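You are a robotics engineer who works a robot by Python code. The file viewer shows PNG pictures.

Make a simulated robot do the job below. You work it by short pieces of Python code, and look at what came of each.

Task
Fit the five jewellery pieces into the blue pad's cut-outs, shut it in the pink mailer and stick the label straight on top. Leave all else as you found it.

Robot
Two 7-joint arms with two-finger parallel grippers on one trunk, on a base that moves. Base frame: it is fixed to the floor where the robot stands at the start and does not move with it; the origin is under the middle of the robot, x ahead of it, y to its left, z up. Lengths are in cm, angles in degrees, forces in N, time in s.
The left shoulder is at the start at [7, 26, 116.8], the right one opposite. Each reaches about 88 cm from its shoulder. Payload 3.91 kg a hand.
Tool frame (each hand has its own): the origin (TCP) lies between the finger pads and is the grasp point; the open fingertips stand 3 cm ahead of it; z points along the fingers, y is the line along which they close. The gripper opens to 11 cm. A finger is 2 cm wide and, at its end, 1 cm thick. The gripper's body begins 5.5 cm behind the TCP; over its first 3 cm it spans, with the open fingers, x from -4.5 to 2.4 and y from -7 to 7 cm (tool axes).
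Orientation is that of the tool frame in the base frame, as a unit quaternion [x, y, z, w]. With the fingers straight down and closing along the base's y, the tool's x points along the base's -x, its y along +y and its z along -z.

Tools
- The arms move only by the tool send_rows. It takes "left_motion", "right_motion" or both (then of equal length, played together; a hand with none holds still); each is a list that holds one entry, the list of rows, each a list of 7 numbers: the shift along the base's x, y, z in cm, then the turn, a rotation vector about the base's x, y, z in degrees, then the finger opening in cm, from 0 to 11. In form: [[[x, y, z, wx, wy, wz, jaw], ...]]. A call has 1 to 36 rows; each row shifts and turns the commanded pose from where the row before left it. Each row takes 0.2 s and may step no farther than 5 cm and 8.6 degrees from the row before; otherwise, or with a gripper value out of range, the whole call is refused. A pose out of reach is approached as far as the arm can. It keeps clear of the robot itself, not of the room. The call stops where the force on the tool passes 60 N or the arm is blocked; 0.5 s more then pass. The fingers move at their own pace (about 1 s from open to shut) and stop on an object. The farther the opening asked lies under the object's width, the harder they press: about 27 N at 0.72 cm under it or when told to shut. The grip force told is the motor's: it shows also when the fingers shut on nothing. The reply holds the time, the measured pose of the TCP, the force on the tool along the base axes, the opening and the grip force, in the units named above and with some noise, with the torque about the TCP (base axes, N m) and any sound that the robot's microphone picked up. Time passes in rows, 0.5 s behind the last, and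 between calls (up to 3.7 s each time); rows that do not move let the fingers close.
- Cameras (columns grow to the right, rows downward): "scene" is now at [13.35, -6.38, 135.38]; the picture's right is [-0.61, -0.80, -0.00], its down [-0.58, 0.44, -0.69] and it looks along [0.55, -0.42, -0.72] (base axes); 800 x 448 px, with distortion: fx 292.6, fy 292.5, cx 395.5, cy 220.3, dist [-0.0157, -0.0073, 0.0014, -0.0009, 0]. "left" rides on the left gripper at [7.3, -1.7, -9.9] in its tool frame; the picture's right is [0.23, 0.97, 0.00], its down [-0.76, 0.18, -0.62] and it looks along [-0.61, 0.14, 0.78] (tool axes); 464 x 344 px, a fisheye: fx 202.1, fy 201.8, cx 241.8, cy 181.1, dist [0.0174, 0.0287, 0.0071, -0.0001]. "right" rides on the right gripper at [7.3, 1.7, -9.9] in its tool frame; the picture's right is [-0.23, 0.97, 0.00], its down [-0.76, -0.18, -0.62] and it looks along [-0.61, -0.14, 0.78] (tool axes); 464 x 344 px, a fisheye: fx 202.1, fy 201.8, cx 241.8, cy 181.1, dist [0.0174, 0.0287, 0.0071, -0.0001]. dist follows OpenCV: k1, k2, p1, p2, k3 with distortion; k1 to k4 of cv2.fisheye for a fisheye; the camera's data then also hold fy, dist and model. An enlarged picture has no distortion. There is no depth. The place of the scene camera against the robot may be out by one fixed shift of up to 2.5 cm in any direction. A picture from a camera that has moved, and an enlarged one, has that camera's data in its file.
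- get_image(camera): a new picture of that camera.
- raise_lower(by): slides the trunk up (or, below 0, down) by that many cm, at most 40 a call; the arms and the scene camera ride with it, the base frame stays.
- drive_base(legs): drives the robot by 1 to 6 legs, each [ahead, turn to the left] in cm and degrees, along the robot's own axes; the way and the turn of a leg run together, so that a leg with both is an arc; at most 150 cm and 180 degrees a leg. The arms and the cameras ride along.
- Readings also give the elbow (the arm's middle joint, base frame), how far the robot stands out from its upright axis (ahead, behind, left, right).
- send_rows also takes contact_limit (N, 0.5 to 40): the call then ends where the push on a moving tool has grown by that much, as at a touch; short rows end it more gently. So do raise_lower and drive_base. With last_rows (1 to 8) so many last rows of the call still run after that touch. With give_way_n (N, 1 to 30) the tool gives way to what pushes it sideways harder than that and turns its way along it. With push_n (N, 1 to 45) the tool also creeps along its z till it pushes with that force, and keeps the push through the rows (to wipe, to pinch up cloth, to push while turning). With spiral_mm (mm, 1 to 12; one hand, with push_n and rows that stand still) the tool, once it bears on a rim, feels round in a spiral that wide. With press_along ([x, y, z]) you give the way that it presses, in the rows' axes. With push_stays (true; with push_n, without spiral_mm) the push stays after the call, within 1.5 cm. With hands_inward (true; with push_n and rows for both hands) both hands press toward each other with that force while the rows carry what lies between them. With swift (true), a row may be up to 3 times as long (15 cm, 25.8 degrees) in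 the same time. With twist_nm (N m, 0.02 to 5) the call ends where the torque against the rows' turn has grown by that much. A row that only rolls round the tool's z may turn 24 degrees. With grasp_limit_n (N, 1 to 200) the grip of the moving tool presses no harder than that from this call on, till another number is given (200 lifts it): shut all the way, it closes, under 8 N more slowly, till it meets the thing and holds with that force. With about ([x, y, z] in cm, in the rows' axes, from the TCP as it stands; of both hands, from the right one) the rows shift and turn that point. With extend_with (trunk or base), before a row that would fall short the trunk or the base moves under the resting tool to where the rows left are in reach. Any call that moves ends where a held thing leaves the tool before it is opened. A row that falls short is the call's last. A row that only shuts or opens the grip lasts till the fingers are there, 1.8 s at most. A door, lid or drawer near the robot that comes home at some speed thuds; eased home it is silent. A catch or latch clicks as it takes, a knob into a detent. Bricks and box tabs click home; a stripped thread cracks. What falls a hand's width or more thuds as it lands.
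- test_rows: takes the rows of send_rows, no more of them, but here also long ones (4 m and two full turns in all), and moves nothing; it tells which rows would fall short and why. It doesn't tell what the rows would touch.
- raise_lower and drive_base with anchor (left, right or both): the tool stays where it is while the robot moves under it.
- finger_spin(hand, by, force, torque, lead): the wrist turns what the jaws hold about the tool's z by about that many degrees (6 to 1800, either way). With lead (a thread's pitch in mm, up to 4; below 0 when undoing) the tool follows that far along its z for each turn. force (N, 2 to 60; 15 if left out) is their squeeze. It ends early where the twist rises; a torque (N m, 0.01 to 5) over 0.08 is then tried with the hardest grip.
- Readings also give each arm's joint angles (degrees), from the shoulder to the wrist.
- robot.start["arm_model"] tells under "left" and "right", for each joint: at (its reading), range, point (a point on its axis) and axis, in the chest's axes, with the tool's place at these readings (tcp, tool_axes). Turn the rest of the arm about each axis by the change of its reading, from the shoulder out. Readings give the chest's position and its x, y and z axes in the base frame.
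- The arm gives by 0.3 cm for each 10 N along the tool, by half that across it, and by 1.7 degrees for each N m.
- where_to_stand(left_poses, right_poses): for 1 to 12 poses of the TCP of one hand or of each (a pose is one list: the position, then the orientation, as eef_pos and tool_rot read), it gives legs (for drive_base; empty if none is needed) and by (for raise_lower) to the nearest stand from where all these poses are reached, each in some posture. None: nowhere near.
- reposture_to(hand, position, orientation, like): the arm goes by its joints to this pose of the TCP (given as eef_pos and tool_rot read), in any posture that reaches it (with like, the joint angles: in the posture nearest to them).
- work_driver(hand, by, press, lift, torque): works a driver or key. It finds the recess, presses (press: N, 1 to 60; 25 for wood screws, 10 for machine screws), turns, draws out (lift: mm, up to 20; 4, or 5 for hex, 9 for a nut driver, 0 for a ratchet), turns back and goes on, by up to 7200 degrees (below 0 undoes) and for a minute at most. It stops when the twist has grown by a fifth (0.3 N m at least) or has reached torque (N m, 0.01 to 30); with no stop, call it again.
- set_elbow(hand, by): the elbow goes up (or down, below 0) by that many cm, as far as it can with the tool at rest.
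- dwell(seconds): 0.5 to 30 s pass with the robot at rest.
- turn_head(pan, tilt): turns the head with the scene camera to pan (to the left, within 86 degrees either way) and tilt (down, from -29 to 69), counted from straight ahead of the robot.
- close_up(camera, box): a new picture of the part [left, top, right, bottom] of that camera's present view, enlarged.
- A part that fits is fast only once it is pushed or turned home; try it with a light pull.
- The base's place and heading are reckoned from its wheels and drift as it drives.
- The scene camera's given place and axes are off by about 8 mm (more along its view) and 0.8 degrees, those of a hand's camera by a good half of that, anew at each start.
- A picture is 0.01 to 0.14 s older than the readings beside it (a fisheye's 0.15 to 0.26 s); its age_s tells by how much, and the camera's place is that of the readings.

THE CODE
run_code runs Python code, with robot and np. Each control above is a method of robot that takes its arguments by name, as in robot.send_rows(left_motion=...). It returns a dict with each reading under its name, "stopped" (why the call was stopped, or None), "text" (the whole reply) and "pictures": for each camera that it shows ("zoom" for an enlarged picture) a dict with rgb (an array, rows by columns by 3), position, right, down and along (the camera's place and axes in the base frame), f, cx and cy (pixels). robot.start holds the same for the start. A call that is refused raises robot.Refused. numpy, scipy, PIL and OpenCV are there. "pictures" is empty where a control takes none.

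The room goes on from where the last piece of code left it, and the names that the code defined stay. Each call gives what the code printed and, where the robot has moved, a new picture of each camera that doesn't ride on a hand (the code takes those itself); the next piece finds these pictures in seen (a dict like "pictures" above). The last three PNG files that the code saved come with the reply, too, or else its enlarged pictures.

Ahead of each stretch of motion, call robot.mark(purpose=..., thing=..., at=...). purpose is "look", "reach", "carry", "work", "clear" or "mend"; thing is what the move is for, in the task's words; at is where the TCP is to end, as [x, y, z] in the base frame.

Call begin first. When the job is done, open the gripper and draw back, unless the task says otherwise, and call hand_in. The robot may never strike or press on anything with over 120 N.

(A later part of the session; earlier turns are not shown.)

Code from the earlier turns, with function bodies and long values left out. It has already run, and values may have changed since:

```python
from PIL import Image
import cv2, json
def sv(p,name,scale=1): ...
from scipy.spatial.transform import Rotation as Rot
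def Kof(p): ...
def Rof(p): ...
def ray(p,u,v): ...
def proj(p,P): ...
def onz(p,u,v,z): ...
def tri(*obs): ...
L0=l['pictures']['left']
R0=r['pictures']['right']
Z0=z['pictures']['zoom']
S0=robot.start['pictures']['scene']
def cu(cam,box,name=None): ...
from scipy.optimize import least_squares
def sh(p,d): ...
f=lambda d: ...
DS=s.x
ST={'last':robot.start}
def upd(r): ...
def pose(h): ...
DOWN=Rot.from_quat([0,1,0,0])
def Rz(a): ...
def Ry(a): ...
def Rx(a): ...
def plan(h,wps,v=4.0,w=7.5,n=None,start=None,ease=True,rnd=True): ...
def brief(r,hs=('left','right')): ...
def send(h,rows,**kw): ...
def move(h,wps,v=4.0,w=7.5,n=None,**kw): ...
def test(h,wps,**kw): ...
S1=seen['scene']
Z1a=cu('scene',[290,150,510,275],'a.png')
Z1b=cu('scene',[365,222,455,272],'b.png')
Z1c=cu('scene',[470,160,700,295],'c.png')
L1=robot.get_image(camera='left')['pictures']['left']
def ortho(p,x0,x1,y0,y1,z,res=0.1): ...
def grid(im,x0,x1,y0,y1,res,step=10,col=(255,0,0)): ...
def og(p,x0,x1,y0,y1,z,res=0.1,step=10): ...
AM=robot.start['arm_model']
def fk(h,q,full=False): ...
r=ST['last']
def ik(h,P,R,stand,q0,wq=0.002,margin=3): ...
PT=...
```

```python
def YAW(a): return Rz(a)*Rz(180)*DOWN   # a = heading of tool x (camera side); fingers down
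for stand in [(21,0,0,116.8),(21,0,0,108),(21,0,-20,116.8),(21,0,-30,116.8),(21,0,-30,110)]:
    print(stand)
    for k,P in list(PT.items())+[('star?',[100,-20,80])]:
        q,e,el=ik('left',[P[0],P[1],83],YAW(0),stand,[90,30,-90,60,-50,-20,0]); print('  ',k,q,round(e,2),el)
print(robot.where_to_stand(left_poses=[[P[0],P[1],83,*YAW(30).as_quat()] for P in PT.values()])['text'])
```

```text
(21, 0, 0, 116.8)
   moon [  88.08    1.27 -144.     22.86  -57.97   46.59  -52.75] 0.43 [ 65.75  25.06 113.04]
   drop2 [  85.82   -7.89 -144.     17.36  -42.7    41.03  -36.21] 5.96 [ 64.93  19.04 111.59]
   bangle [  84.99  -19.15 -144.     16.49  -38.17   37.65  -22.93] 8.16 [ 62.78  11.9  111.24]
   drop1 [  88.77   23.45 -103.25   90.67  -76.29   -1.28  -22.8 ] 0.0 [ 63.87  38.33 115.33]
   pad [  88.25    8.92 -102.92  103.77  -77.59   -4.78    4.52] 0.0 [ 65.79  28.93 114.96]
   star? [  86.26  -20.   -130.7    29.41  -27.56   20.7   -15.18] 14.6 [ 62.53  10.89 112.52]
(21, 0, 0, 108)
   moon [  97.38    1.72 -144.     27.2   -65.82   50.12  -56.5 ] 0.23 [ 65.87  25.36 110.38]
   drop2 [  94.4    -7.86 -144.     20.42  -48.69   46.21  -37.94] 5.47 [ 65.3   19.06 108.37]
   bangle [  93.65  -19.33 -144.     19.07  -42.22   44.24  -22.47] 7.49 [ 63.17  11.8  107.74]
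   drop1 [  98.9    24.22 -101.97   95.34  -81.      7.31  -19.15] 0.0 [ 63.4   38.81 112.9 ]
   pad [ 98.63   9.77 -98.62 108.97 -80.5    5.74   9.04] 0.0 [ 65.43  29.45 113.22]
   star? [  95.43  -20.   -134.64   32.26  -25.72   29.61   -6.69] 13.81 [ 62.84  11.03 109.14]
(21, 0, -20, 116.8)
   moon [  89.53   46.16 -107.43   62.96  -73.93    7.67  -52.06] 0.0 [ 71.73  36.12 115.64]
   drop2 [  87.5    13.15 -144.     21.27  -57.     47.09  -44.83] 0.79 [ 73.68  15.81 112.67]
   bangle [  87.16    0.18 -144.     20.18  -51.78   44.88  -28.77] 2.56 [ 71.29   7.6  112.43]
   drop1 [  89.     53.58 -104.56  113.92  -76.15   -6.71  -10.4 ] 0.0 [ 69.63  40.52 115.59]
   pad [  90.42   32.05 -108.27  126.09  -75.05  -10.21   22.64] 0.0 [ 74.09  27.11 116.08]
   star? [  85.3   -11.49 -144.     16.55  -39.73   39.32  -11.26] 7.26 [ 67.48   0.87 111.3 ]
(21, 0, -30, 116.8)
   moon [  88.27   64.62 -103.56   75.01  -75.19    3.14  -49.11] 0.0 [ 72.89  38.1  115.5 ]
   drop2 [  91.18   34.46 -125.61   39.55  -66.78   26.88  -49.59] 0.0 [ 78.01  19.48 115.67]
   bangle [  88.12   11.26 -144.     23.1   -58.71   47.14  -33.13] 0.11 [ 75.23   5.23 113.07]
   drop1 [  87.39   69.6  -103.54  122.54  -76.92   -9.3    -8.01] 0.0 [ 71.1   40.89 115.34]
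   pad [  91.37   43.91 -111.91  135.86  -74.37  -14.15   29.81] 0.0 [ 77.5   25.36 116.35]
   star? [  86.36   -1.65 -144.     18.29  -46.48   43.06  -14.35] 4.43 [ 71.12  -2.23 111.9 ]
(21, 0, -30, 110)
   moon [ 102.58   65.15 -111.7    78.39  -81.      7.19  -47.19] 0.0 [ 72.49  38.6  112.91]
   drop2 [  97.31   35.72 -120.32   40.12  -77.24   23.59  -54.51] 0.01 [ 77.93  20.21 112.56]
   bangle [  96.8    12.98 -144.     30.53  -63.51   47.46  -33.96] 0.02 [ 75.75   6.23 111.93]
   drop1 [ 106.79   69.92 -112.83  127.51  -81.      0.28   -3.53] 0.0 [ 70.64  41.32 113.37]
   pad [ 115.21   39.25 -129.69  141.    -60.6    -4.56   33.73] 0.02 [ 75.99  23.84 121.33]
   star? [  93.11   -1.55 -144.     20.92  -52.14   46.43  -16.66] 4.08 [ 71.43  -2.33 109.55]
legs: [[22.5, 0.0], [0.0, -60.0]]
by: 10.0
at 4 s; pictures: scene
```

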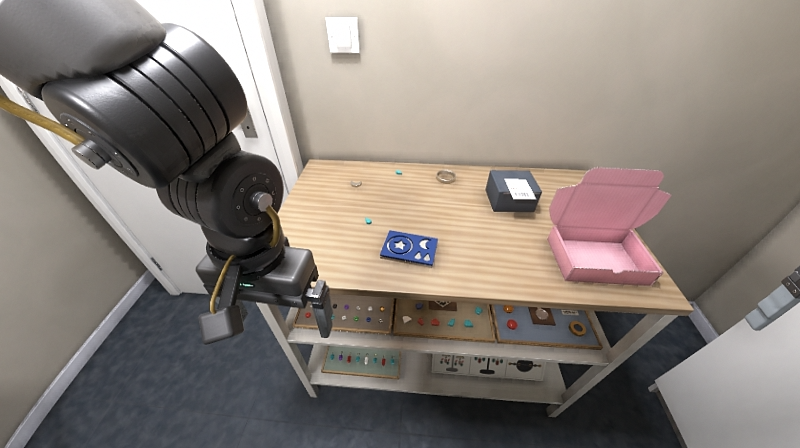

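```python
A=sh(S0,DS)
print('cab floor corner',onz(A,461,250,0),onz(R0,348/2,268/2,0),onz(L0,180/2,220/2,0))
print('door gap bottom',tri((A,524,297),(R0,287/2,152/2)),'top',tri((A,597,172),(R0,60/2,275/2)))
print('left wall',onz(L1,380,200,0),onz(L1,433,80,0))
for stand in [(22.5,-9,-45,120),(22.5,-9,-45,126),(22.3,-8,-40,120),(22.3,-8,-40,124)]:
    print(stand)
    for k,P in list(PT.items())+[('star?',[100,-20,80]),('padn',[63,3,80])]:
      for zz in (83,91):
        q,e,el=ik('left',[P[0],P[1],zz],YAW(0),stand,[90,40,-110,80,-60,0,0]); print('  ',k,zz,q,round(e,2),el)
```

```text
cab floor corner [ 73.88 -97.81   0.  ] [ 75.14 -98.73   0.  ] [ 74.55 -94.03   0.  ]
door gap bottom (array([  34.88, -106.97,   -8.05]), array([0.43, 0.43])) top (array([  34.6 , -100.83,   78.13]), array([0.2, 0.2]))
left wall [102.09 167.18   0.  ] [ -2.9  146.55   0.  ]
(22.5, -9, -45, 120)
   moon 83 [  82.79   96.44 -108.36   79.21  -65.01    5.41  -61.15] 0.0 [ 71.66  32.31 119.19]
   moon 91 [ 75.13  99.89 -84.77  82.05 -81.     3.79 -62.41] 0.0 [ 70.27  33.53 121.16]
   drop2 83 [  93.7    74.05 -123.69   64.12  -62.83   13.58  -51.94] 0.0 [ 80.24  20.54 119.11]
   drop2 91 [ 103.97   77.14 -116.25   65.66  -79.72    7.97  -56.46] 0.0 [ 79.37  22.26 121.35]
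   bangle 83 [  92.64   59.18 -121.7    68.46  -62.77   11.67  -33.26] 0.0 [ 83.22  11.16 119.37]
   bangle 91 [ 102.52   61.61 -118.78   72.    -74.88   11.04  -34.63] 0.0 [ 82.77  12.81 122.96]
   drop1 83 [  79.46  108.07 -110.24  125.19  -62.77  -14.11  -31.9 ] 0.0 [ 65.55  36.93 120.58]
   drop1 91 [ 81.83 112.75 -91.75 132.26 -81.    -3.89 -25.84] 0.0 [ 63.12  38.25 121.57]
   pad 83 [ 103.74   83.4  -144.    141.    -59.69  -24.16    3.64] 2.26 [ 76.93  26.26 119.02]
   pad 91 [-42.87 140.62 -33.61 141.    -0.62  -4.73  -4.76] 4.8 [ 78.65   7.5  138.88]
   star? 83 [  90.11   33.53 -126.27   48.86  -61.19   22.93  -23.72] 0.0 [ 82.44  -5.5  118.23]
   star? 91 [  98.79   35.89 -123.82   53.85  -70.34   22.36  -25.25] 0.0 [ 82.72  -3.97 123.21]
   padn 83 [  97.76   71.03 -144.    141.    -52.66  -23.95   12.22] 3.86 [ 80.8   19.3  119.41]
   padn 91 [ 120.71   76.78 -144.    141.    -66.99    3.53   13.23] 7.13 [ 78.85  22.99 123.16]
(22.5, -9, -45, 126)
   moon 83 [  78.7    90.93 -120.47   75.37  -49.2     9.85  -56.94] 0.0 [ 73.84  30.06 124.05]
   moon 91 [  84.05   97.68 -104.55   80.04  -69.97    4.23  -61.99] 0.0 [ 71.12  32.81 125.44]
   drop2 83 [  84.25   69.55 -128.     59.7   -49.95   18.42  -47.37] 0.0 [ 81.09  18.17 122.55]
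   drop2 91 [  96.43   75.16 -121.84   64.93  -67.17   12.06  -53.25] 0.0 [ 79.96  21.14 125.74]
   bangle 83 [  84.64   55.64 -123.69   62.8   -53.93   13.57  -32.47] 0.0 [ 83.33   9.12 122.09]
   bangle 91 [  95.19   60.03 -120.98   69.75  -65.79   11.33  -33.55] 0.0 [ 83.12  11.69 126.33]
   drop1 83 [  75.54  101.37 -122.17  118.51  -46.31  -17.57  -35.8 ] 0.0 [ 68.81  34.71 125.62]
   drop1 91 [  80.62  109.68 -106.03  127.18  -67.91  -12.14  -30.32] 0.0 [ 64.72  37.42 126.77]
   pad 83 [  72.43   78.53 -125.34  137.95  -51.29  -38.97    1.43] 0.0 [ 78.08  23.99 121.27]
   pad 91 [ 110.64   85.97 -144.    141.    -65.17  -17.05    3.75] 3.21 [ 76.03  27.49 125.22]
   star? 83 [  83.26   29.57 -131.25   41.4   -52.77   27.14  -21.64] 0.0 [ 81.37  -7.5  119.98]
   star? 91 [  92.32   34.41 -125.35   50.62  -63.6    22.37  -24.08] 0.0 [ 82.61  -4.99 125.53]
   padn 83 [  82.7    63.25 -144.    141.    -44.18  -44.89   14.4 ] 0.26 [ 82.02  14.93 121.14]
   padn 91 [ 103.41   72.98 -144.    141.    -56.27  -16.76   12.29] 4.84 [ 80.28  20.46 126.53]
(22.3, -8, -40, 120)
   moon 83 [  89.4    87.83 -113.39   78.32  -66.45    4.69  -58.52] 0.0 [ 71.89  33.61 118.72]
   moon 91 [ 18.86  92.56 -28.18  81.66 -81.     3.72 -59.06] 0.05 [ 70.65  34.86 121.1 ]
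   drop2 83 [  94.01   63.62 -127.57   60.83  -60.31   17.41  -48.74] 0.0 [ 80.11  20.32 119.44]
   drop2 91 [ 104.65   66.34 -123.49   63.4   -74.51   14.07  -52.73] 0.0 [ 79.34  22.03 122.78]
   bangle 83 [  92.     48.21 -123.73   61.55  -61.58   15.92  -33.  ] 0.0 [ 82.24  10.29 119.23]
   bangle 91 [ 101.34   50.47 -121.56   65.67  -71.94   15.79  -34.27] 0.0 [ 81.93  11.87 123.54]
   drop1 83 [  83.9    98.3  -111.03  124.69  -66.75  -14.27  -26.72] 0.0 [ 66.65  38.2  119.17]
   drop1 91 [ 74.87 102.1  -84.45 131.81 -81.    -3.81 -20.43] 0.0 [ 65.01  39.3  121.57]
   pad 83 [ 102.26   68.29 -144.    141.    -55.9   -25.33   11.53] 1.38 [ 78.7   23.68 120.88]
   pad 91 [ 123.33   73.11 -144.    141.    -67.41   -0.04   11.34] 4.37 [ 76.53  27.07 124.9 ]
   star? 83 [  89.8    19.7  -141.08   38.12  -52.38   37.62  -18.24] 0.0 [ 79.19  -7.49 117.46]
   star? 91 [  98.48   22.07 -136.79   43.55  -62.63   36.08  -22.8 ] 0.0 [ 79.69  -6.17 123.06]
   padn 83 [  98.63   56.62 -144.    141.    -51.4   -24.67   20.8 ] 2.78 [ 81.26  16.46 120.87]
   padn 91 [ 117.48   60.22 -144.    141.    -58.42    0.92   20.64] 5.85 [ 79.65  19.57 127.18]
(22.3, -8, -40, 124)
   moon 83 [  85.58   84.69 -119.8    75.93  -56.52    7.44  -56.4 ] 0.0 [ 73.07  32.25 121.98]
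   moon 91 [  92.96   89.89 -107.2    79.79  -75.97    2.49  -59.79] 0.0 [ 71.06  34.47 123.24]
   drop2 83 [  88.04   61.15 -129.37   57.62  -53.2    19.74  -46.55] 0.0 [ 80.48  18.93 121.34]
   drop2 91 [  99.52   65.37 -125.53   62.71  -67.48   15.53  -50.78] 0.0 [ 79.7   21.37 125.21]
   bangle 83 [  87.09   46.09 -125.11   57.67  -56.37   17.06  -32.58] 0.0 [ 82.19   9.04 120.79]
   bangle 91 [  96.75   49.67 -122.55   64.19  -66.78   15.55  -33.51] 0.0 [ 82.14  11.24 125.46]
   drop1 83 [  80.44   94.74 -117.81  120.31  -56.3   -17.12  -29.84] 0.0 [ 68.29  36.93 122.63]
   drop1 91 [  87.18  100.75 -103.75  128.56  -76.64   -9.79  -23.4 ] 0.0 [ 65.47  39.03 123.46]
   pad 83 [  79.05   69.95 -123.19  139.29  -61.18  -34.26   11.43] 0.0 [ 78.01  24.5  119.4 ]
   pad 91 [ 112.71   71.29 -144.    141.    -61.67  -12.36   11.19] 3.08 [ 77.59  25.63 127.03]
   star? 83 [  84.06   17.17 -144.     31.24  -47.6    40.69  -16.64] 0.01 [ 78.21  -8.61 117.72]
   star? 91 [  94.21   21.27 -137.95   41.39  -58.18   35.96  -21.03] 0.0 [ 79.61  -6.7  124.35]
   padn 83 [  89.8    53.41 -144.    141.    -48.68  -37.97   22.3 ] 0.6 [ 81.61  14.47 121.41]
   padn 91 [ 107.98   58.85 -144.    141.    -54.89  -11.46   20.47] 4.52 [ 80.59  18.13 128.14]
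at 4 s; pictures: none, as the robot has not moved
```

```python
tg=[('moon',PT['moon'],(82.7,88)),('drop2',PT['drop2'],(82.7,88)),('bangle',PT['bangle'],(83,88)),('drop1',PT['drop1'],(82.7,88)),('ring',[66,9],(84,89)),('dcut',[63,2],(84,89))]
for stand in [(22.5,0.4,-32,120),(22.5,0.4,-32,124),(22.5,4,-36,122),(22.5,-6,-32,124)]:
    print(stand)
    for k,P,zs in tg:
      for zz in zs:
        q,e,el=ik('left',[P[0],P[1],zz],YAW(0),stand,[90,40,-110,80,-60,0,0]); print('  ',k,zz,q,round(e,2),el)
```

```text
(22.5, 0.4, -32, 120)
   moon 82.7 [  93.76   67.02 -120.72   81.41  -63.21    5.37  -42.73] 0.0 [ 74.79  38.29 119.55]
   moon 88 [ 100.01   69.22 -117.27   84.24  -72.52    5.28  -43.01] 0.0 [ 74.02  39.48 121.38]
   drop2 82.7 [  91.74   40.09 -130.77   52.31  -57.48   24.1   -39.14] 0.0 [ 80.05  21.76 118.9 ]
   drop2 88 [  97.92   41.99 -128.94   55.94  -64.28   23.15  -40.74] 0.0 [ 79.89  22.99 122.17]
   bangle 83 [  90.31   18.72 -140.19   40.15  -52.59   36.12  -24.1 ] 0.0 [ 78.6    8.15 117.82]
   bangle 88 [  95.75   20.57 -136.78   44.13  -59.24   34.63  -26.94] 0.0 [ 78.93   9.18 121.38]
   drop1 82.7 [  90.2    70.22 -116.88  123.91  -67.33  -14.46   -7.24] 0.0 [ 73.66  40.03 118.65]
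   drop1 88 [  97.62   72.3  -113.26  129.02  -76.03   -8.16   -2.75] 0.0 [ 72.95  41.07 120.67]
   ring 84 [  90.97   47.61 -120.06  139.68  -69.52  -21.48   29.97] 0.0 [ 79.4   26.38 118.91]
   ring 89 [ 114.29   39.53 -144.    141.    -50.25  -12.12   29.06] 1.09 [ 78.57  22.82 130.2 ]
   dcut 84 [  90.63   31.59 -118.58  137.79  -69.76  -20.12   44.43] 0.0 [ 80.05  15.79 118.89]
   dcut 89 [ 114.56   19.9  -144.    141.    -42.15  -14.25   44.86] 0.37 [ 76.94  10.26 132.77]
(22.5, 0.4, -32, 124)
   moon 82.7 [  88.73   64.61 -123.05   78.17  -56.28    6.07  -42.43] 0.0 [ 75.46  37.02 121.9 ]
   moon 88 [  95.33   67.67 -119.9    82.25  -65.49    5.26  -42.8 ] 0.0 [ 74.59  38.63 124.03]
   drop2 82.7 [  86.82   37.76 -133.02   47.96  -51.92   26.11  -37.64] 0.0 [ 79.96  20.42 120.15]
   drop2 88 [  93.28   40.67 -130.22   53.41  -59.2    23.7   -39.54] 0.0 [ 80.04  22.12 123.73]
   bangle 83 [  85.16   16.38 -144.     34.51  -46.82   39.03  -21.51] 0.01 [ 77.88   7.02 118.4 ]
   bangle 88 [  91.42   19.18 -139.27   41.09  -54.09   35.6   -24.82] 0.0 [ 78.71   8.39 122.56]
   drop1 82.7 [  84.7    68.08 -119.12  119.34  -60.39  -17.72  -10.93] 0.0 [ 74.22  39.   120.96]
   drop1 88 [  92.01   70.82 -116.06  125.27  -69.53  -13.12   -6.07] 0.0 [ 73.48  40.32 123.16]
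   ring 84 [  84.22   47.35 -120.43  134.26  -66.37  -26.43   24.36] 0.0 [ 79.16  26.39 119.66]
   ring 89 [  92.72   47.67 -119.89  140.93  -70.13  -20.03   31.22] 0.0 [ 79.41  26.4  123.76]
   dcut 84 [  84.09   31.93 -119.06  132.5   -68.5   -25.01   39.06] 0.0 [ 79.77  16.21 119.05]
   dcut 89 [  92.32   31.54 -118.37  138.98  -69.91  -18.75   45.6 ] 0.0 [ 80.06  15.74 123.89]
(22.5, 4, -36, 122)
   moon 82.7 [  90.74   69.42 -120.23   84.12  -60.63    3.14  -38.53] 0.0 [ 76.53  39.56 120.64]
   moon 88 [  97.07   72.11 -116.49   87.59  -70.35    2.97  -38.51] 0.0 [ 75.71  40.99 122.38]
   drop2 82.7 [  89.26   43.02 -128.11   54.21  -56.78   20.93  -36.31] 0.0 [ 81.29  23.18 119.71]
   drop2 88 [  95.61   45.37 -126.19   58.56  -63.69   19.61  -37.46] 0.0 [ 81.23  24.64 122.95]
   bangle 83 [  87.95   20.27 -139.31   38.99  -51.65   35.02  -21.86] 0.0 [ 79.24   8.82 118.36]
   bangle 88 [  93.45   22.65 -134.85   43.68  -59.02   32.37  -25.07] 0.0 [ 79.82  10.05 121.97]
   drop1 82.7 [  86.98   69.47 -118.17  123.94  -64.08  -17.63   -3.34] 0.0 [ 76.44  39.62 119.7 ]
   drop1 88 [  94.6    71.87 -114.9   129.68  -73.04  -11.81    1.74] 0.0 [ 75.81  40.83 121.85]
   ring 84 [  87.55   45.83 -120.51  137.39  -68.13  -24.38   33.25] 0.0 [ 81.12  24.85 119.22]
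   ring 89 [ 110.12   37.29 -144.    141.    -49.38  -17.5    34.85] 0.58 [ 80.48  20.61 130.38]
   dcut 84 [  87.33   30.72 -118.41  134.27  -69.33  -22.01   46.06] 0.0 [ 80.8   14.83 118.95]
   dcut 89 [  95.71   30.49 -117.4   140.16  -69.98  -15.19   51.77] 0.0 [ 80.83  14.61 123.97]
(22.5, -6, -32, 124)
   moon 82.7 [  88.93   69.81 -124.62   74.28  -55.33    8.71  -50.68] 0.0 [ 73.65  33.59 121.95]
   moon 88 [  95.64   73.24 -120.3    77.97  -65.89    6.62  -52.28] 0.0 [ 72.51  35.27 123.76]
   drop2 82.7 [  87.23   44.29 -133.79   49.55  -50.9    25.96  -42.57] 0.0 [ 79.55  18.33 120.47]
   drop2 88 [  94.17   47.22 -131.41   54.69  -58.66   23.47  -44.91] 0.0 [ 79.41  20.04 123.95]
   bangle 83 [  86.48   26.99 -134.08   43.81  -52.57   28.52  -30.06] 0.0 [ 79.55   6.97 119.72]
   bangle 88 [  92.11   29.8  -130.29   49.27  -59.38   25.89  -31.99] 0.0 [ 79.99   8.54 123.26]
   drop1 82.7 [  84.18   78.45 -119.1   118.28  -59.03  -16.76  -22.53] 0.0 [ 70.08  38.05 121.46]
   drop1 88 [  90.71   81.96 -113.88  124.02  -70.42  -12.64  -18.15] 0.0 [ 68.74  39.53 122.84]
   ring 84 [  83.21   60.18 -121.64  137.13  -64.92  -29.06   13.32] 0.0 [ 76.53  28.11 119.89]
   ring 89 [ 106.75   55.13 -144.    141.    -54.67  -21.1    15.78] 0.83 [ 77.51  25.72 128.26]
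   dcut 84 [  83.48   42.2  -122.37  138.51  -67.43  -30.15   33.58] 0.0 [ 79.6   16.71 118.97]
   dcut 89 [ 104.79   34.01 -144.    141.    -48.08  -21.35   33.48] 1.24 [ 79.73  12.13 129.84]
at 4 s; pictures: none, as the robot has not moved
```

```python
robot.mark(purpose='reach',thing='jewellery pieces on the table',at=[62,0,107])
r=upd(robot.raise_lower(by=6)); 
r=upd(robot.drive_base(legs=[[22.0,0]])); brief(r); print(r['robot x, y, heading'],r['chest position'],r['stands out'])
R2=robot.get_image(camera='right')['pictures']['right']; sv(R2,'r.png',2)
L2=robot.get_image(camera='left')['pictures']['left']; sv(L2,'l.png',2)
ST2=ST['last']
```

```text
t 8.2 stopped: None
  left [55.88, 20.93, 107.01] [-0.004, 1.0, 0.008, -0.014] F [0.3, 0.7, 0.9] T [0.02, -0.03, 0.01] jaw 10.99 0.0 q [147.6, 14.4, -146.6, 143.8, -29.1, 14.2, -162.9] elb [50.97, 33.95, 152.39]
  right [63.9, -47.46, 108.22] [-0.003, 1.0, 0.0, 0.002] F [0.5, -0.5, -0.6] T [-0.01, -0.01, -0.01] jaw 10.99 0.0 q [-26.0, 126.9, 17.9, 116.2, -63.1, 23.4, 136.2] elb [42.22, -55.41, 142.39]
[22.25, -0.36, 0.2] [21.94, -0.02, 122.75] [46.9, 28.4, 41.5, 64.1]
at 8 s; pictures: scene, r.png, l.png
```

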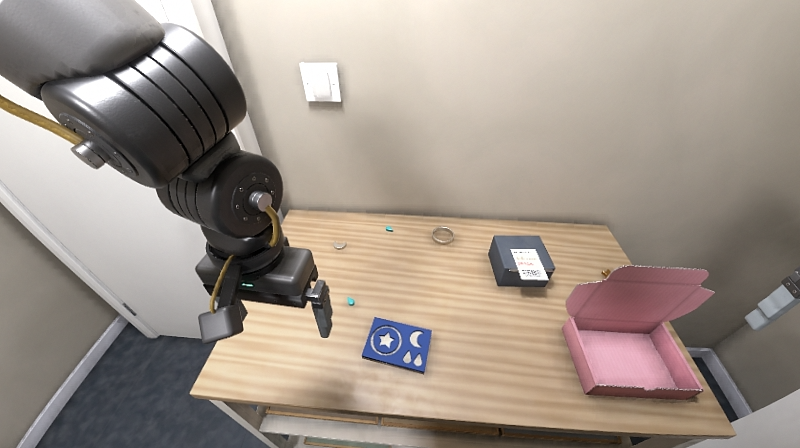

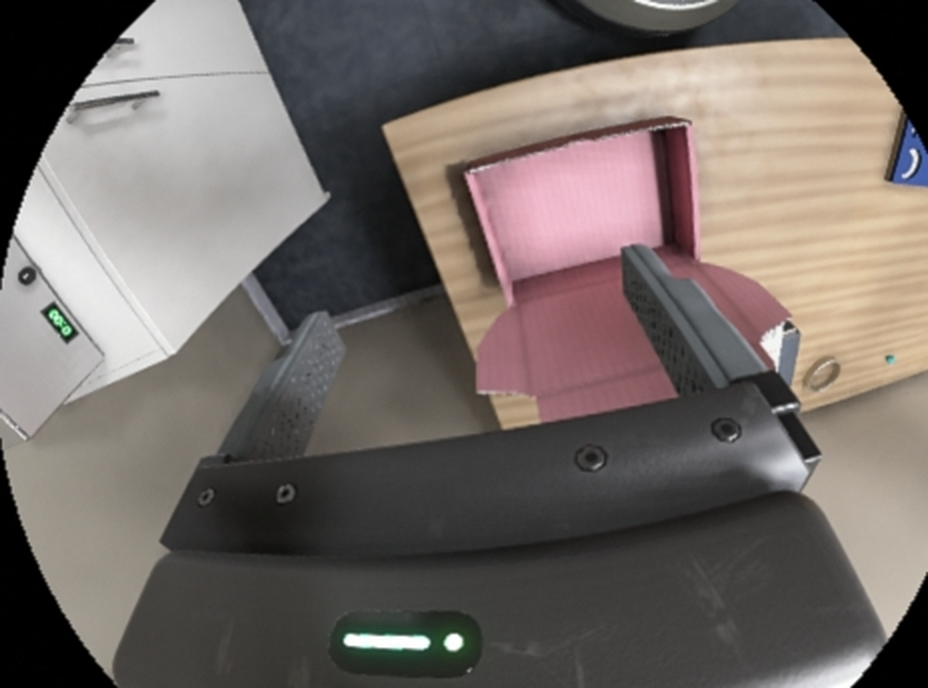

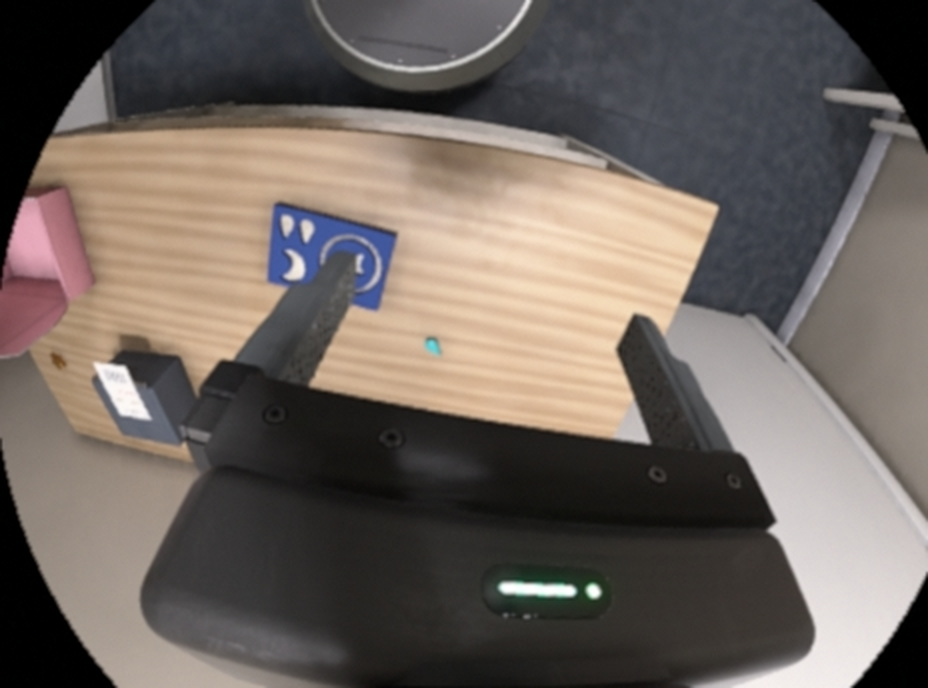

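```python
S2=seen['scene']
Z2s=cu('scene',[570,245,650,295],'a.png')
Z2m=cu('scene',[545,255,745,410],'b.png')
Z2p=cu('scene',[335,290,455,380],'c.png')
Z2f=cu('scene',[320,205,470,275]); Z2l=cu('scene',[470,225,580,295])
L2p=cu('left',[120,90,230,185]); L2s=cu('left',[10,160,100,230]); R2m=cu('right',[220,50,410,215])
print(tri((sh(S2,DS),606,273),(L2,29,180)))
```

```text
(array([ 96.12, -47.61,  75.99]), array([0.41, 0.41]))
at 8 s; pictures: a.png, b.png, c.png
```

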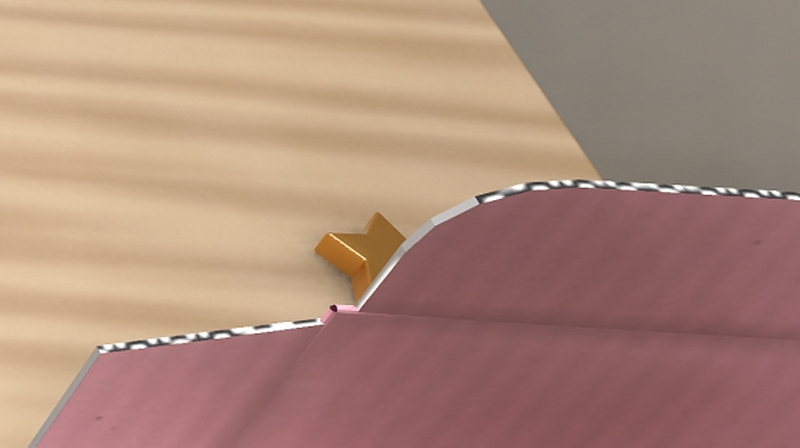

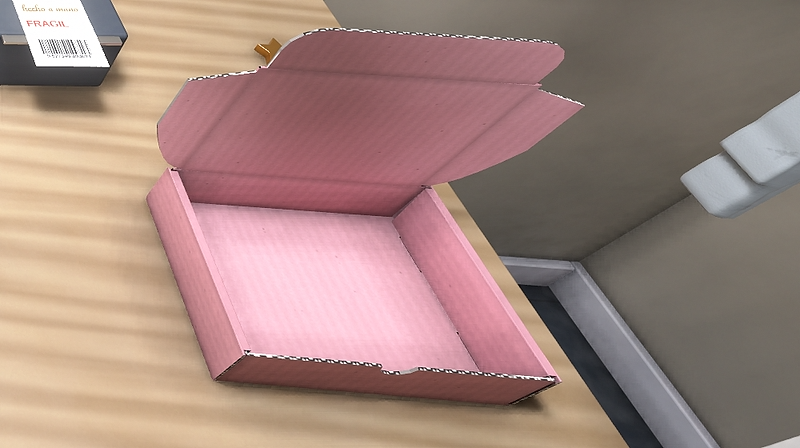

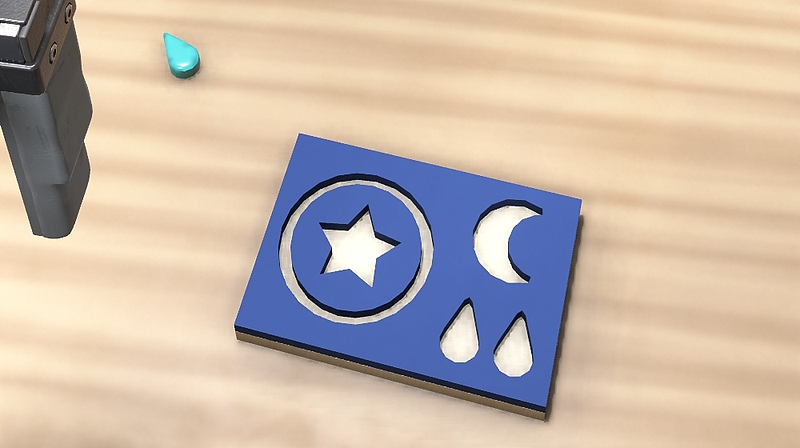

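```python
print(fk('right',[90,40,-120,80,-60,0,0]),fk('left',[90,40,-120,80,-60,0,0]))
PT['star']=onz(sh(Z2s,DS),378,250,80.4);print(PT['star'])
print('lid',tri((sh(Z2m,DS),265,67),(sh(Z1c,DS),367,82),(sh(Z0,DS),353,161)),tri((sh(Z2m,DS),541,86),(sh(Z1c,DS),638,93),(sh(Z0,DS),521,97)))
print('flap tips',tri((sh(Z2m,DS),189,79),(sh(Z1c,DS),299,100),(sh(Z0,DS),315,198),(R2,793/2,316/2)),tri((sh(Z2m,DS),585,104),(sh(Z1c,DS),683,116),(sh(Z0,DS),555,102),(R2,477/2,390/2)))
print('pad',tri((sh(Z2p,DS),582,200),(sh(Z1b,DS),647,148),(L2,268/2,280/2),(R2,893/2,182/2)))
tg=[('star',PT['star'],(82.7,110)),('moon',PT['moon'],(82.7,88)),('drop2',PT['drop2'],(82.7,88)),('bangle',PT['bangle'],(83,88)),('drop1',PT['drop1'],(82.7,88)),('ring',[66,9],(84,89)),('dcut',[63,2],(84,87)),('box',[69,-42],(83,95))]
for stand in [(22,0,45,123),(22,0,48,126),(22,0,42,123)]:
    print(stand)
    for k,P,zs in tg:
      for zz in zs:
        q,e,el=ik('right',[P[0],P[1],zz],YAW(0),stand,[90,40,-120,80,-60,0,0]); print('  ',k,zz,q,round(e,2),el)
```

```text
(array([ 57.21, -39.65, -39.33]), array([[ 0.66, -0.75,  0.06],
       [-0.75, -0.66, -0.06],
       [ 0.09, -0.01, -1.  ]])) (array([ 57.21,  39.68, -39.36]), array([[ 0.66,  0.75,  0.06],
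       [ 0.75, -0.66,  0.06],
       [ 0.09,  0.01, -1.  ]]))
[ 92.71 -44.76  80.4 ]
lid (array([ 76.03, -30.28,  96.96]), array([0.14, 0.1 , 0.22])) (array([ 77.1 , -47.98,  96.91]), array([0.08, 0.27, 0.29]))
flap tips (array([ 74.73, -25.69,  95.95]), array([0.39, 0.21, 0.27, 0.13])) (array([ 76.31, -50.89,  95.95]), array([0.45, 0.31, 0.34, 0.22]))
pad (array([70.34,  0.24, 80.58]), array([0.63, 0.85, 1.23, 0.51]))
(22, 0, 45, 123)
   star 82.7 [  79.54   93.58 -122.34   59.8   -51.65   20.58  -71.76] 0.0 [ 72.09 -40.31 121.35]
   star 110 [  7.61 122.42 -51.96  71.67 -58.44  43.31 -68.25] 0.0 [ 68.45 -37.32 141.34]
   moon 82.7 [  85.96    9.91 -142.11   35.31  -49.45   37.47   -3.36] 0.01 [ 75.     9.67 117.94]
   moon 88 [  91.78   12.74 -135.49   41.    -57.96   33.66   -7.55] 0.0 [ 76.2    8.61 121.98]
   drop2 82.7 [  85.73   23.48 -144.     34.74  -46.91   39.67  -15.52] 0.01 [ 79.65   1.92 117.89]
   drop2 88 [  92.79   26.22 -140.82   41.62  -53.89   36.71  -18.45] 0.0 [ 80.57   0.63 122.32]
   bangle 83 [  90.48   50.78 -128.98   62.51  -54.81   17.03  -27.95] 0.0 [ 83.21 -14.86 121.29]
   bangle 88 [  97.16   53.06 -127.95   66.63  -61.5    16.25  -28.75] 0.0 [ 83.15 -16.31 124.21]
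   drop1 82.7 [  87.33   30.38 -115.76   96.67  -63.29   -5.31   20.55] 0.0 [ 81.16  -1.27 120.1 ]
   drop1 88 [  93.57   31.68 -114.56  101.73  -67.17   -1.5    24.08] 0.0 [ 81.5   -1.98 123.83]
   ring 84 [  88.94   35.46 -120.86  126.8   -64.37  -18.94   42.21] 0.0 [ 82.17  -4.59 120.84]
   ring 89 [  96.78   35.82 -120.17  132.41  -66.47  -13.03   47.38] 0.0 [ 82.21  -4.81 125.28]
   dcut 84 [  88.42   39.04 -127.43  139.43  -63.64  -29.05   48.84] 0.0 [ 82.65  -7.12 120.29]
   dcut 87 [ 102.9    31.96 -144.    141.    -47.82  -24.59   48.35] 0.66 [ 81.57  -3.34 127.96]
   box 83 [  68.06  122.25 -122.56  113.99  -38.12   -7.41  -60.51] 0.0 [ 56.68 -49.29 128.2 ]
   box 95 [ 70.51 135.25 -95.52 122.84 -66.37   1.34 -57.82] 0.0 [ 49.15 -50.36 130.98]
(22, 0, 48, 126)
   star 82.7 [  73.72   93.25 -132.21   59.09  -35.9    26.84  -62.66] 0.0 [ 73.85 -37.91 123.99]
   star 110 [ 32.25 113.55 -54.44  64.08 -81.    26.35 -82.4 ] 0.01 [ 68.95 -40.03 137.82]
   moon 82.7 [  82.89   14.61 -137.49   36.3   -50.06   32.39   -5.22] 0.0 [ 76.06   9.94 119.16]
   moon 88 [  88.78   18.36 -130.39   43.56  -58.48   27.34   -8.52] 0.0 [ 77.68   8.52 123.24]
   drop2 82.7 [  82.89   27.96 -141.8    36.32  -44.84   36.33  -15.01] 0.0 [ 80.5    2.13 119.36]
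   drop2 88 [  89.73   31.55 -136.43   43.43  -53.86   31.65  -19.47] 0.0 [ 81.67   0.54 123.62]
   bangle 83 [  86.62   54.39 -129.02   62.54  -50.88   16.06  -27.42] 0.0 [ 83.75 -14.15 122.66]
   bangle 88 [  93.85   57.35 -128.04   67.54  -58.     14.56  -28.33] 0.0 [ 83.77 -15.9  125.63]
   drop1 82.7 [  84.01   33.71 -116.98   96.56  -60.35   -8.25   19.86] 0.0 [ 81.76  -0.44 121.18]
   drop1 88 [  90.4    35.29 -116.03  102.41  -64.66   -5.03   23.9 ] 0.0 [ 82.29  -1.17 124.89]
   ring 84 [  84.42   38.68 -122.24  125.38  -61.97  -23.5    40.01] 0.0 [ 82.7   -3.73 121.35]
   ring 89 [  92.35   39.01 -122.15  131.83  -64.97  -18.42   46.16] 0.0 [ 82.98  -3.68 125.65]
   dcut 84 [  82.72   42.67 -128.3   136.95  -61.26  -34.18   45.15] 0.0 [ 83.12  -6.63 120.39]
   dcut 87 [  96.22   35.78 -144.    141.    -49.05  -32.65   48.16] 0.04 [ 82.64  -2.36 126.97]
   box 83 [  66.51  119.88 -133.19  110.    -25.81   -6.55  -61.06] 0.0 [ 60.26 -47.05 130.81]
   box 95 [  66.83  136.52 -105.46  120.26  -54.5    -0.47  -60.78] 0.0 [ 51.09 -48.67 135.26]
(22, 0, 42, 123)
   star 82.7 [  85.14   89.57 -125.82   59.26  -53.56   19.42  -71.85] 0.0 [ 71.83 -40.99 120.98]
   star 110 [ -1.18 123.96 -46.61  73.41 -52.13  45.35 -62.98] 0.0 [ 68.29 -37.21 142.25]
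   moon 82.7 [  81.39    2.13 -144.     20.51  -52.94   44.09   -9.42] 0.27 [ 71.87  10.47 114.88]
   moon 88 [  90.89    5.73 -144.     34.93  -52.61   42.17   -4.39] 0.01 [ 74.04   9.22 121.1 ]
   drop2 82.7 [  80.69   15.42 -144.     19.39  -51.53   46.18  -22.15] 0.24 [ 76.95   3.3  114.57]
   drop2 88 [  90.22   19.17 -144.     32.82  -53.53   42.93  -19.69] 0.01 [ 78.76   1.71 120.65]
   bangle 83 [  89.95   45.13 -129.87   58.76  -54.43   19.41  -28.08] 0.0 [ 82.49 -14.35 121.02]
   bangle 88 [  96.35   47.37 -128.74   63.14  -60.67   18.62  -28.82] 0.0 [ 82.51 -15.76 124.13]
   drop1 82.7 [  87.08   26.09 -115.19   93.13  -63.69   -4.     18.68] 0.0 [ 80.12  -1.66 119.91]
   drop1 88 [  93.12   27.38 -113.83   98.17  -67.45   -0.34   22.13] 0.0 [ 80.49  -2.35 123.68]
   ring 84 [  88.74   32.07 -119.56  124.11  -64.81  -17.31   40.41] 0.0 [ 81.36  -5.51 120.76]
   ring 89 [  96.25   32.48 -118.63  129.57  -66.79  -11.52   45.37] 0.0 [ 81.42  -5.74 125.18]
   dcut 84 [  88.44   36.13 -125.63  137.14  -64.15  -26.82   47.14] 0.0 [ 81.92  -8.32 120.35]
   dcut 87 [  96.01   34.39 -129.47  141.    -61.54  -23.65   50.75] 0.01 [ 81.79  -7.26 124.47]
   box 83 [  70.37  119.24 -119.92  114.61  -42.71   -8.75  -59.16] 0.0 [ 55.85 -50.68 126.99]
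   box 95 [ 73.75 130.82 -92.99 123.62 -71.42   0.44 -55.41] 0.0 [ 49.07 -51.84 129.13]
at 8 s; pictures: none, as the robot has not moved
```

```python
def hcu(h,box,name=None):
    p=cu(h,box,name); p['tcp'],p['R']=pose(h); p['jaw']=ST['last'][h+'_gripper_width']; p['hand']=h; return p
def mark(p,P,name,col=(255,0,0),lines=False):
    im=p['rgb'].copy(); uv=proj(p,P)
    for u,v in uv: cv2.circle(im,(int(round(u)),int(round(v))),3,col,1)
    Image.fromarray(im).save(name); return uv
F1=hcu('right',[120,140,200,200]); F2=hcu('right',[285,110,365,170])
tp,tR=pose('right')
print(mark(F1,tp+tR.apply([[1,-5.5,3],[-1,-5.5,3],[1,-6.5,3]]),'a.png'),F1['f'],F1['rgb'].shape)
print(mark(F2,tp+tR.apply([[1,5.5,3],[-1,5.5,3],[1,6.5,3]]),'b.png'))
print(tR.inv().apply(F1['position']-tp), tR.inv().as_matrix()@Rof(F1))
sv(R2m,'c.png',2)
```

```text
[[290.99 169.29]
 [347.63 271.82]
 [230.94 182.26]] 967.7 (464, 464, 3)
[[153.85 177.58]
 [153.54 299.18]
 [227.21 161.74]]
[ 7.12  1.78 -9.65] [[-0.23 -0.76 -0.6 ]
 [ 0.97 -0.18 -0.14]
 [-0.   -0.62  0.78]]
at 8 s; pictures: a.png, b.png, c.png
```

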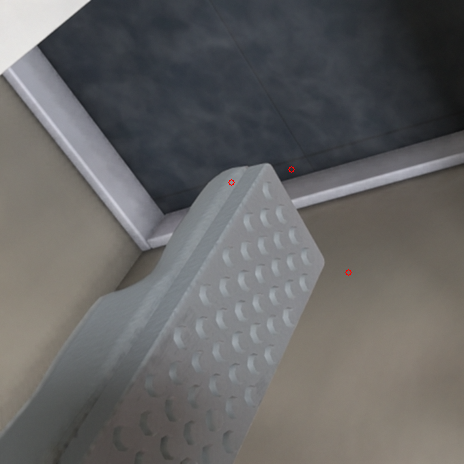

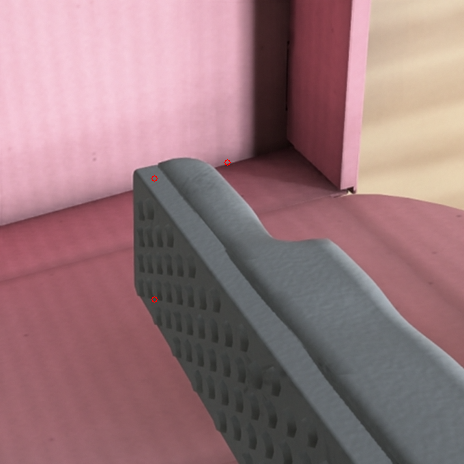

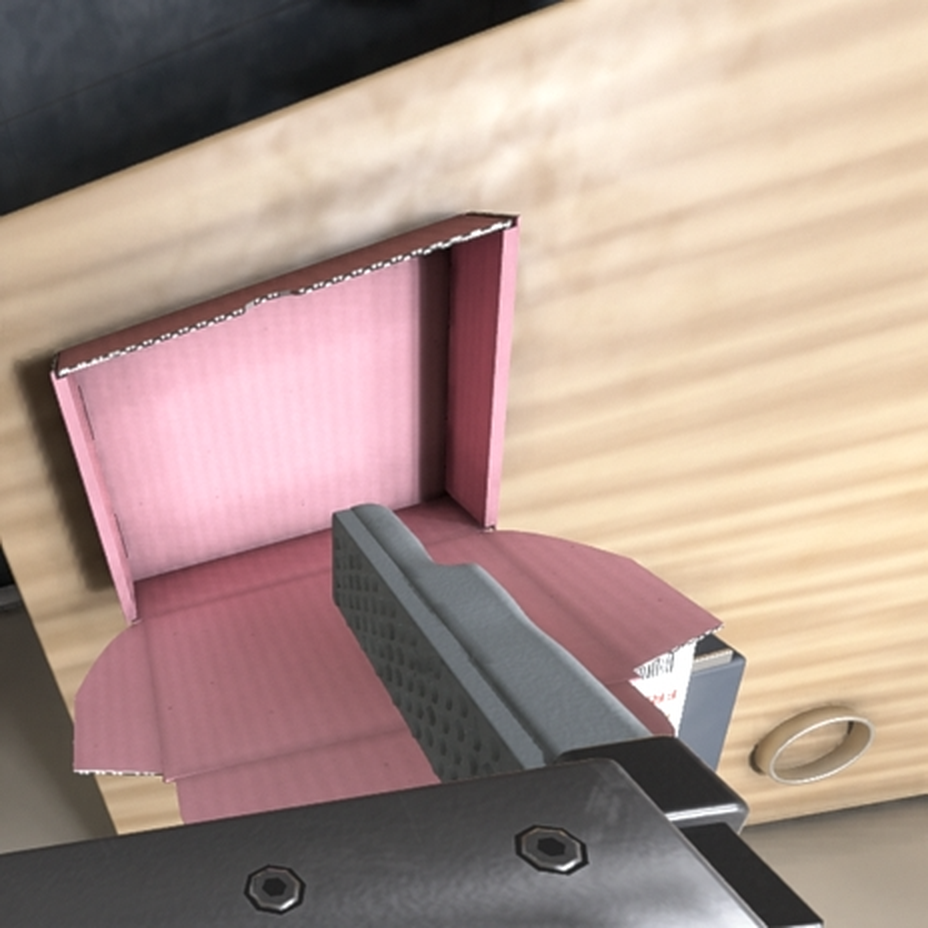

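```python
NOM={}
for h,p in (('left',L0),('right',R0)):
    tp=np.array(robot.start[h+'_eef_pos']); tR=Rot.from_quat(robot.start[h+'_tool_rot'])
    NOM[h]=(tR.inv().apply(p['position']-tp), tR.inv()*Rot.from_matrix(Rof(p))); print(NOM[h][0],'\n',np.round(NOM[h][1].as_matrix(),4).tolist())
def toolof(p,h):
    R=Rot.from_matrix(Rof(p))*NOM[h][1].inv(); return np.array(p['position'])-R.apply(NOM[h][0]),R
for p in (R2,R2m,F1,F2): t_,R_=toolof(p,'right'); print(t_,np.round(R_.as_quat(),4).tolist())
robot.mark(purpose='reach',thing='star jewellery piece',at=[64,-47.5,108])
r=upd(robot.drive_base(legs=[[0,46]],anchor='right')); brief(r); print(r['robot x, y, heading'],r['chest position'])
r=upd(robot.turn_head(pan=-56,tilt=53)); brief(r); print(r['robot x, y, heading'],r['chest position'],r['chest axes'])
```

```text
[ 7.12 -1.49 -9.83] 
 [[0.2282, -0.7611, -0.6071], [0.9736, 0.1792, 0.1413], [0.0012, -0.6234, 0.7819]]
[ 7.12  1.87 -9.84] 
 [[-0.2282, -0.7617, -0.6064], [0.9736, -0.1794, -0.141], [-0.0014, -0.6226, 0.7825]]
[ 63.88 -47.56 108.01] [-0.0023, 1.0, -0.0003, 0.0008]
[ 63.88 -47.56 108.01] [-0.0023, 1.0, -0.0003, 0.0008]
[ 63.88 -47.56 108.01] [-0.0023, 1.0, -0.0003, 0.0008]
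[ 63.88 -47.56 108.01] [-0.0023, 1.0, -0.0003, 0.0008]
t 14.5 stopped: None
  left [36.14, 37.48, 106.94] [-0.33, 0.944, 0.002, -0.018] F [0.6, 0.5, -0.1] T [0.01, -0.01, -0.01] jaw 10.99 0.1 q [147.6, 14.4, -146.4, 143.6, -29.3, 14.6, -162.8] elb [24.11, 44.53, 152.91]
  right [64.46, -47.1, 108.13] [-0.003, 1.0, 0.0, 0.001] F [0.6, 0.3, -0.4] T [0.0, -0.01, 0.01] jaw 10.99 0.0 q [57.8, 142.9, -69.3, 124.0, -75.2, 20.6, 116.2] elb [40.94, -50.23, 138.79]
  > cut short: leg 1
[22.21, 0.26, 37.8] [22.16, 0.21, 122.66]
t 16.3 stopped: None
  left [36.21, 37.27, 107.0] [-0.329, 0.944, 0.003, -0.016] F [-0.3, -0.3, 1.0] T [-0.01, 0.02, 0.0] jaw 10.99 0.0 q [147.6, 14.4, -146.4, 143.6, -29.3, 14.6, -162.8] elb [24.21, 44.8, 152.54]
  right [64.38, -47.16, 108.16] [-0.003, 1.0, 0.0, 0.0] F [0.4, 0.2, 1.5] T [-0.05, 0.0, 0.0] jaw 10.99 0.0 q [57.8, 142.9, -69.3, 124.0, -75.2, 20.6, 116.2] elb [40.94, -50.23, 138.79]
[22.21, 0.26, 37.8] [22.09, 0.01, 122.76] [[0.7872, 0.6168, -0.0001], [-0.6168, 0.7872, 0.0001], [0.0001, 0.0, 1.0]]
at 16 s; pictures: scene
```

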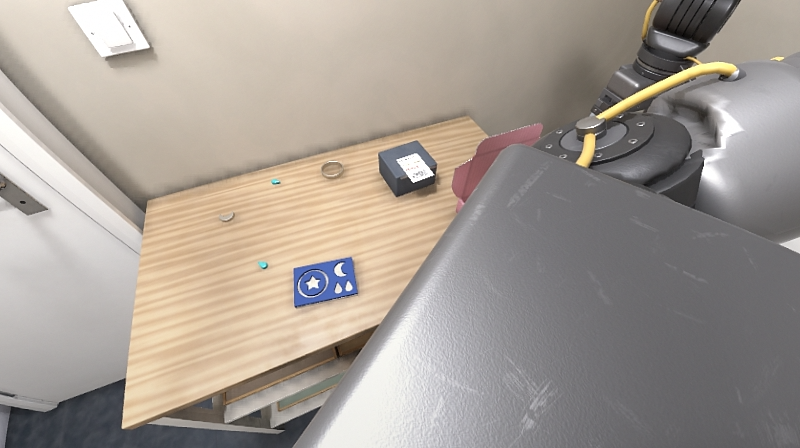

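```python
NOM['left']=(np.array([7.3,-1.7,-9.9]),NOM['left'][1]); NOM['right']=(np.array([7.3,1.7,-9.9]),NOM['right'][1])
S3=seen['scene']; ST3=ST['last']
Z3p=cu('scene',[250,245,370,315],'a.png'); Z3f=cu('scene',[205,150,355,235],'b.png'); Z3l=cu('scene',[360,135,460,200])
A=sh(Z2s,DS)
t1,t2,n1,n2=[onz(A,u,v,80) for u,v in ((377,212),(329,233),(364,234),(366,261))]
print(t1,t2,n1,n2,np.linalg.norm(t1-t2))
d=t2-(n1+n2)/2; print('tip2 dir',np.degrees(np.arctan2(d[1],d[0]))); d=t2-t1; print('tip2 dir b',np.degrees(np.arctan2(d[1],d[0]))-90+36)
t=test('right',[([88,-45,109],YAW(115),8),([93,-45,105],YAW(100),7),([93,-45,96],YAW(90),6),([93,-45,82.5],YAW(90),6)])
print(t.keys())
```

```text
[ 94.57 -45.61  80.  ] [ 93.53 -43.9   80.  ] [ 93.64 -44.91  80.  ] [ 92.59 -44.58  80.  ] 2.0074391285024937
tip2 dir 63.85406829097824
tip2 dir b 67.2818198482358
right hand would fall short: row 10, 11, 12, 13, 14 (row 10: joint 5, 7 at its end (1 is at the shoulder); short by 0.8 cm and 3.0 degrees; another posture of the arm reaches the last pose; with extend_with the robot looks for a place from which the rows are in reach)
dict_keys(['stopped', 'text', 'right hand would fall short', 'pictures'])
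at 16 s; pictures: scene, a.png, b.png
```

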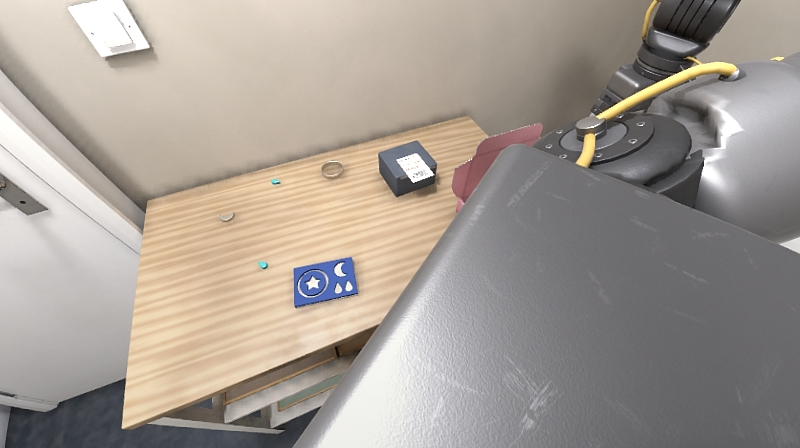

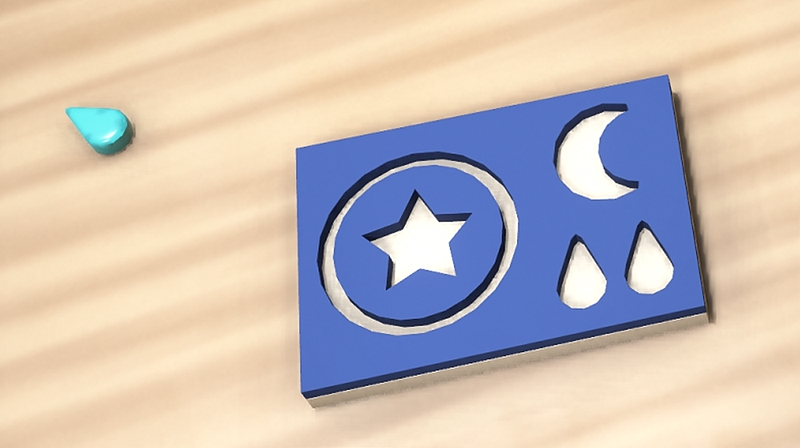

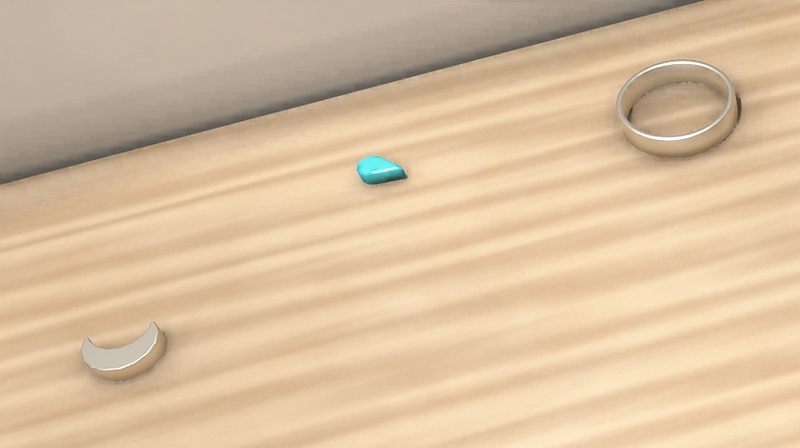

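```python
def ok(h,rows):
    t=robot.test_rows(**{h+'_motion':[rows]}); bad='short' in t['text']
    if bad: print(t['text'])
    return not bad
def go(h,wps,purpose=None,thing=None,v=4.0,w=7.5,n=None,**kw):
    rows=plan(h,wps,v,w,n)
    if not ok(h,rows): raise RuntimeError('not moved')
    if purpose:
        end=pose(h)[0]+np.sum(np.array(rows)[:,:3],0); robot.mark(purpose=purpose,thing=thing,at=[round(float(x),1) for x in end])
    return send(h,rows,**kw)
def fkpose(h,r=None):
    r=r or ST['last']; p,R=fk(h,r[h+'_joint angles']); C=np.array(r['chest axes']).T
    return C@p+r['chest position'],Rot.from_matrix(C@R)
def img(h,name=None,s=2):
    p=robot.get_image(camera=h)['pictures'][h]; p['st']=ST['last']; p['hand']=h
    if name: sv(p,name,s)
    return p
R3=img('right'); R3m=hcu('right',[220,50,410,215])
print(pose('right')[0],toolof(R3,'right')[0],fkpose('right')[0])
print(ok('right',plan('right',[([88,-45,109],YAW(-115),8),([92.5,-45,105],YAW(-104),7),([93,-45,96],YAW(-96),6),([93,-45,82.5],YAW(-96),6)])))
go('right',[([88,-45,109],YAW(-115),8),([92.5,-45,105],YAW(-104),7),([93,-45,96],YAW(-96),5.5)],'reach','star jewellery piece')
R4=img('right','r.png')
print(pose('right')[0],toolof(R4,'right')[0],fkpose('right')[0])
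```

```text
[ 64.38 -47.16 108.16] [ 64.44 -47.11 107.99] [ 64.16 -47.27 108.14]
True
t 19.5 stopped: None
  right [92.86, -45.04, 95.86] [-0.669, 0.743, 0.001, -0.003] F [-0.1, -0.5, 0.9] T [-0.01, -0.02, -0.03] jaw 5.51 0.0 q [-15.2, 108.4, -28.1, 71.3, -52.6, 30.1, 33.4] elb [70.14, -41.48, 132.24]
  > right joints allow a turn about the tool's z of: [150.0, -270.0]
[ 92.86 -45.04  95.86] [ 92.93 -45.04  95.6 ] [ 92.77 -45.11  95.83]
at 20 s; pictures: scene, r.png
```

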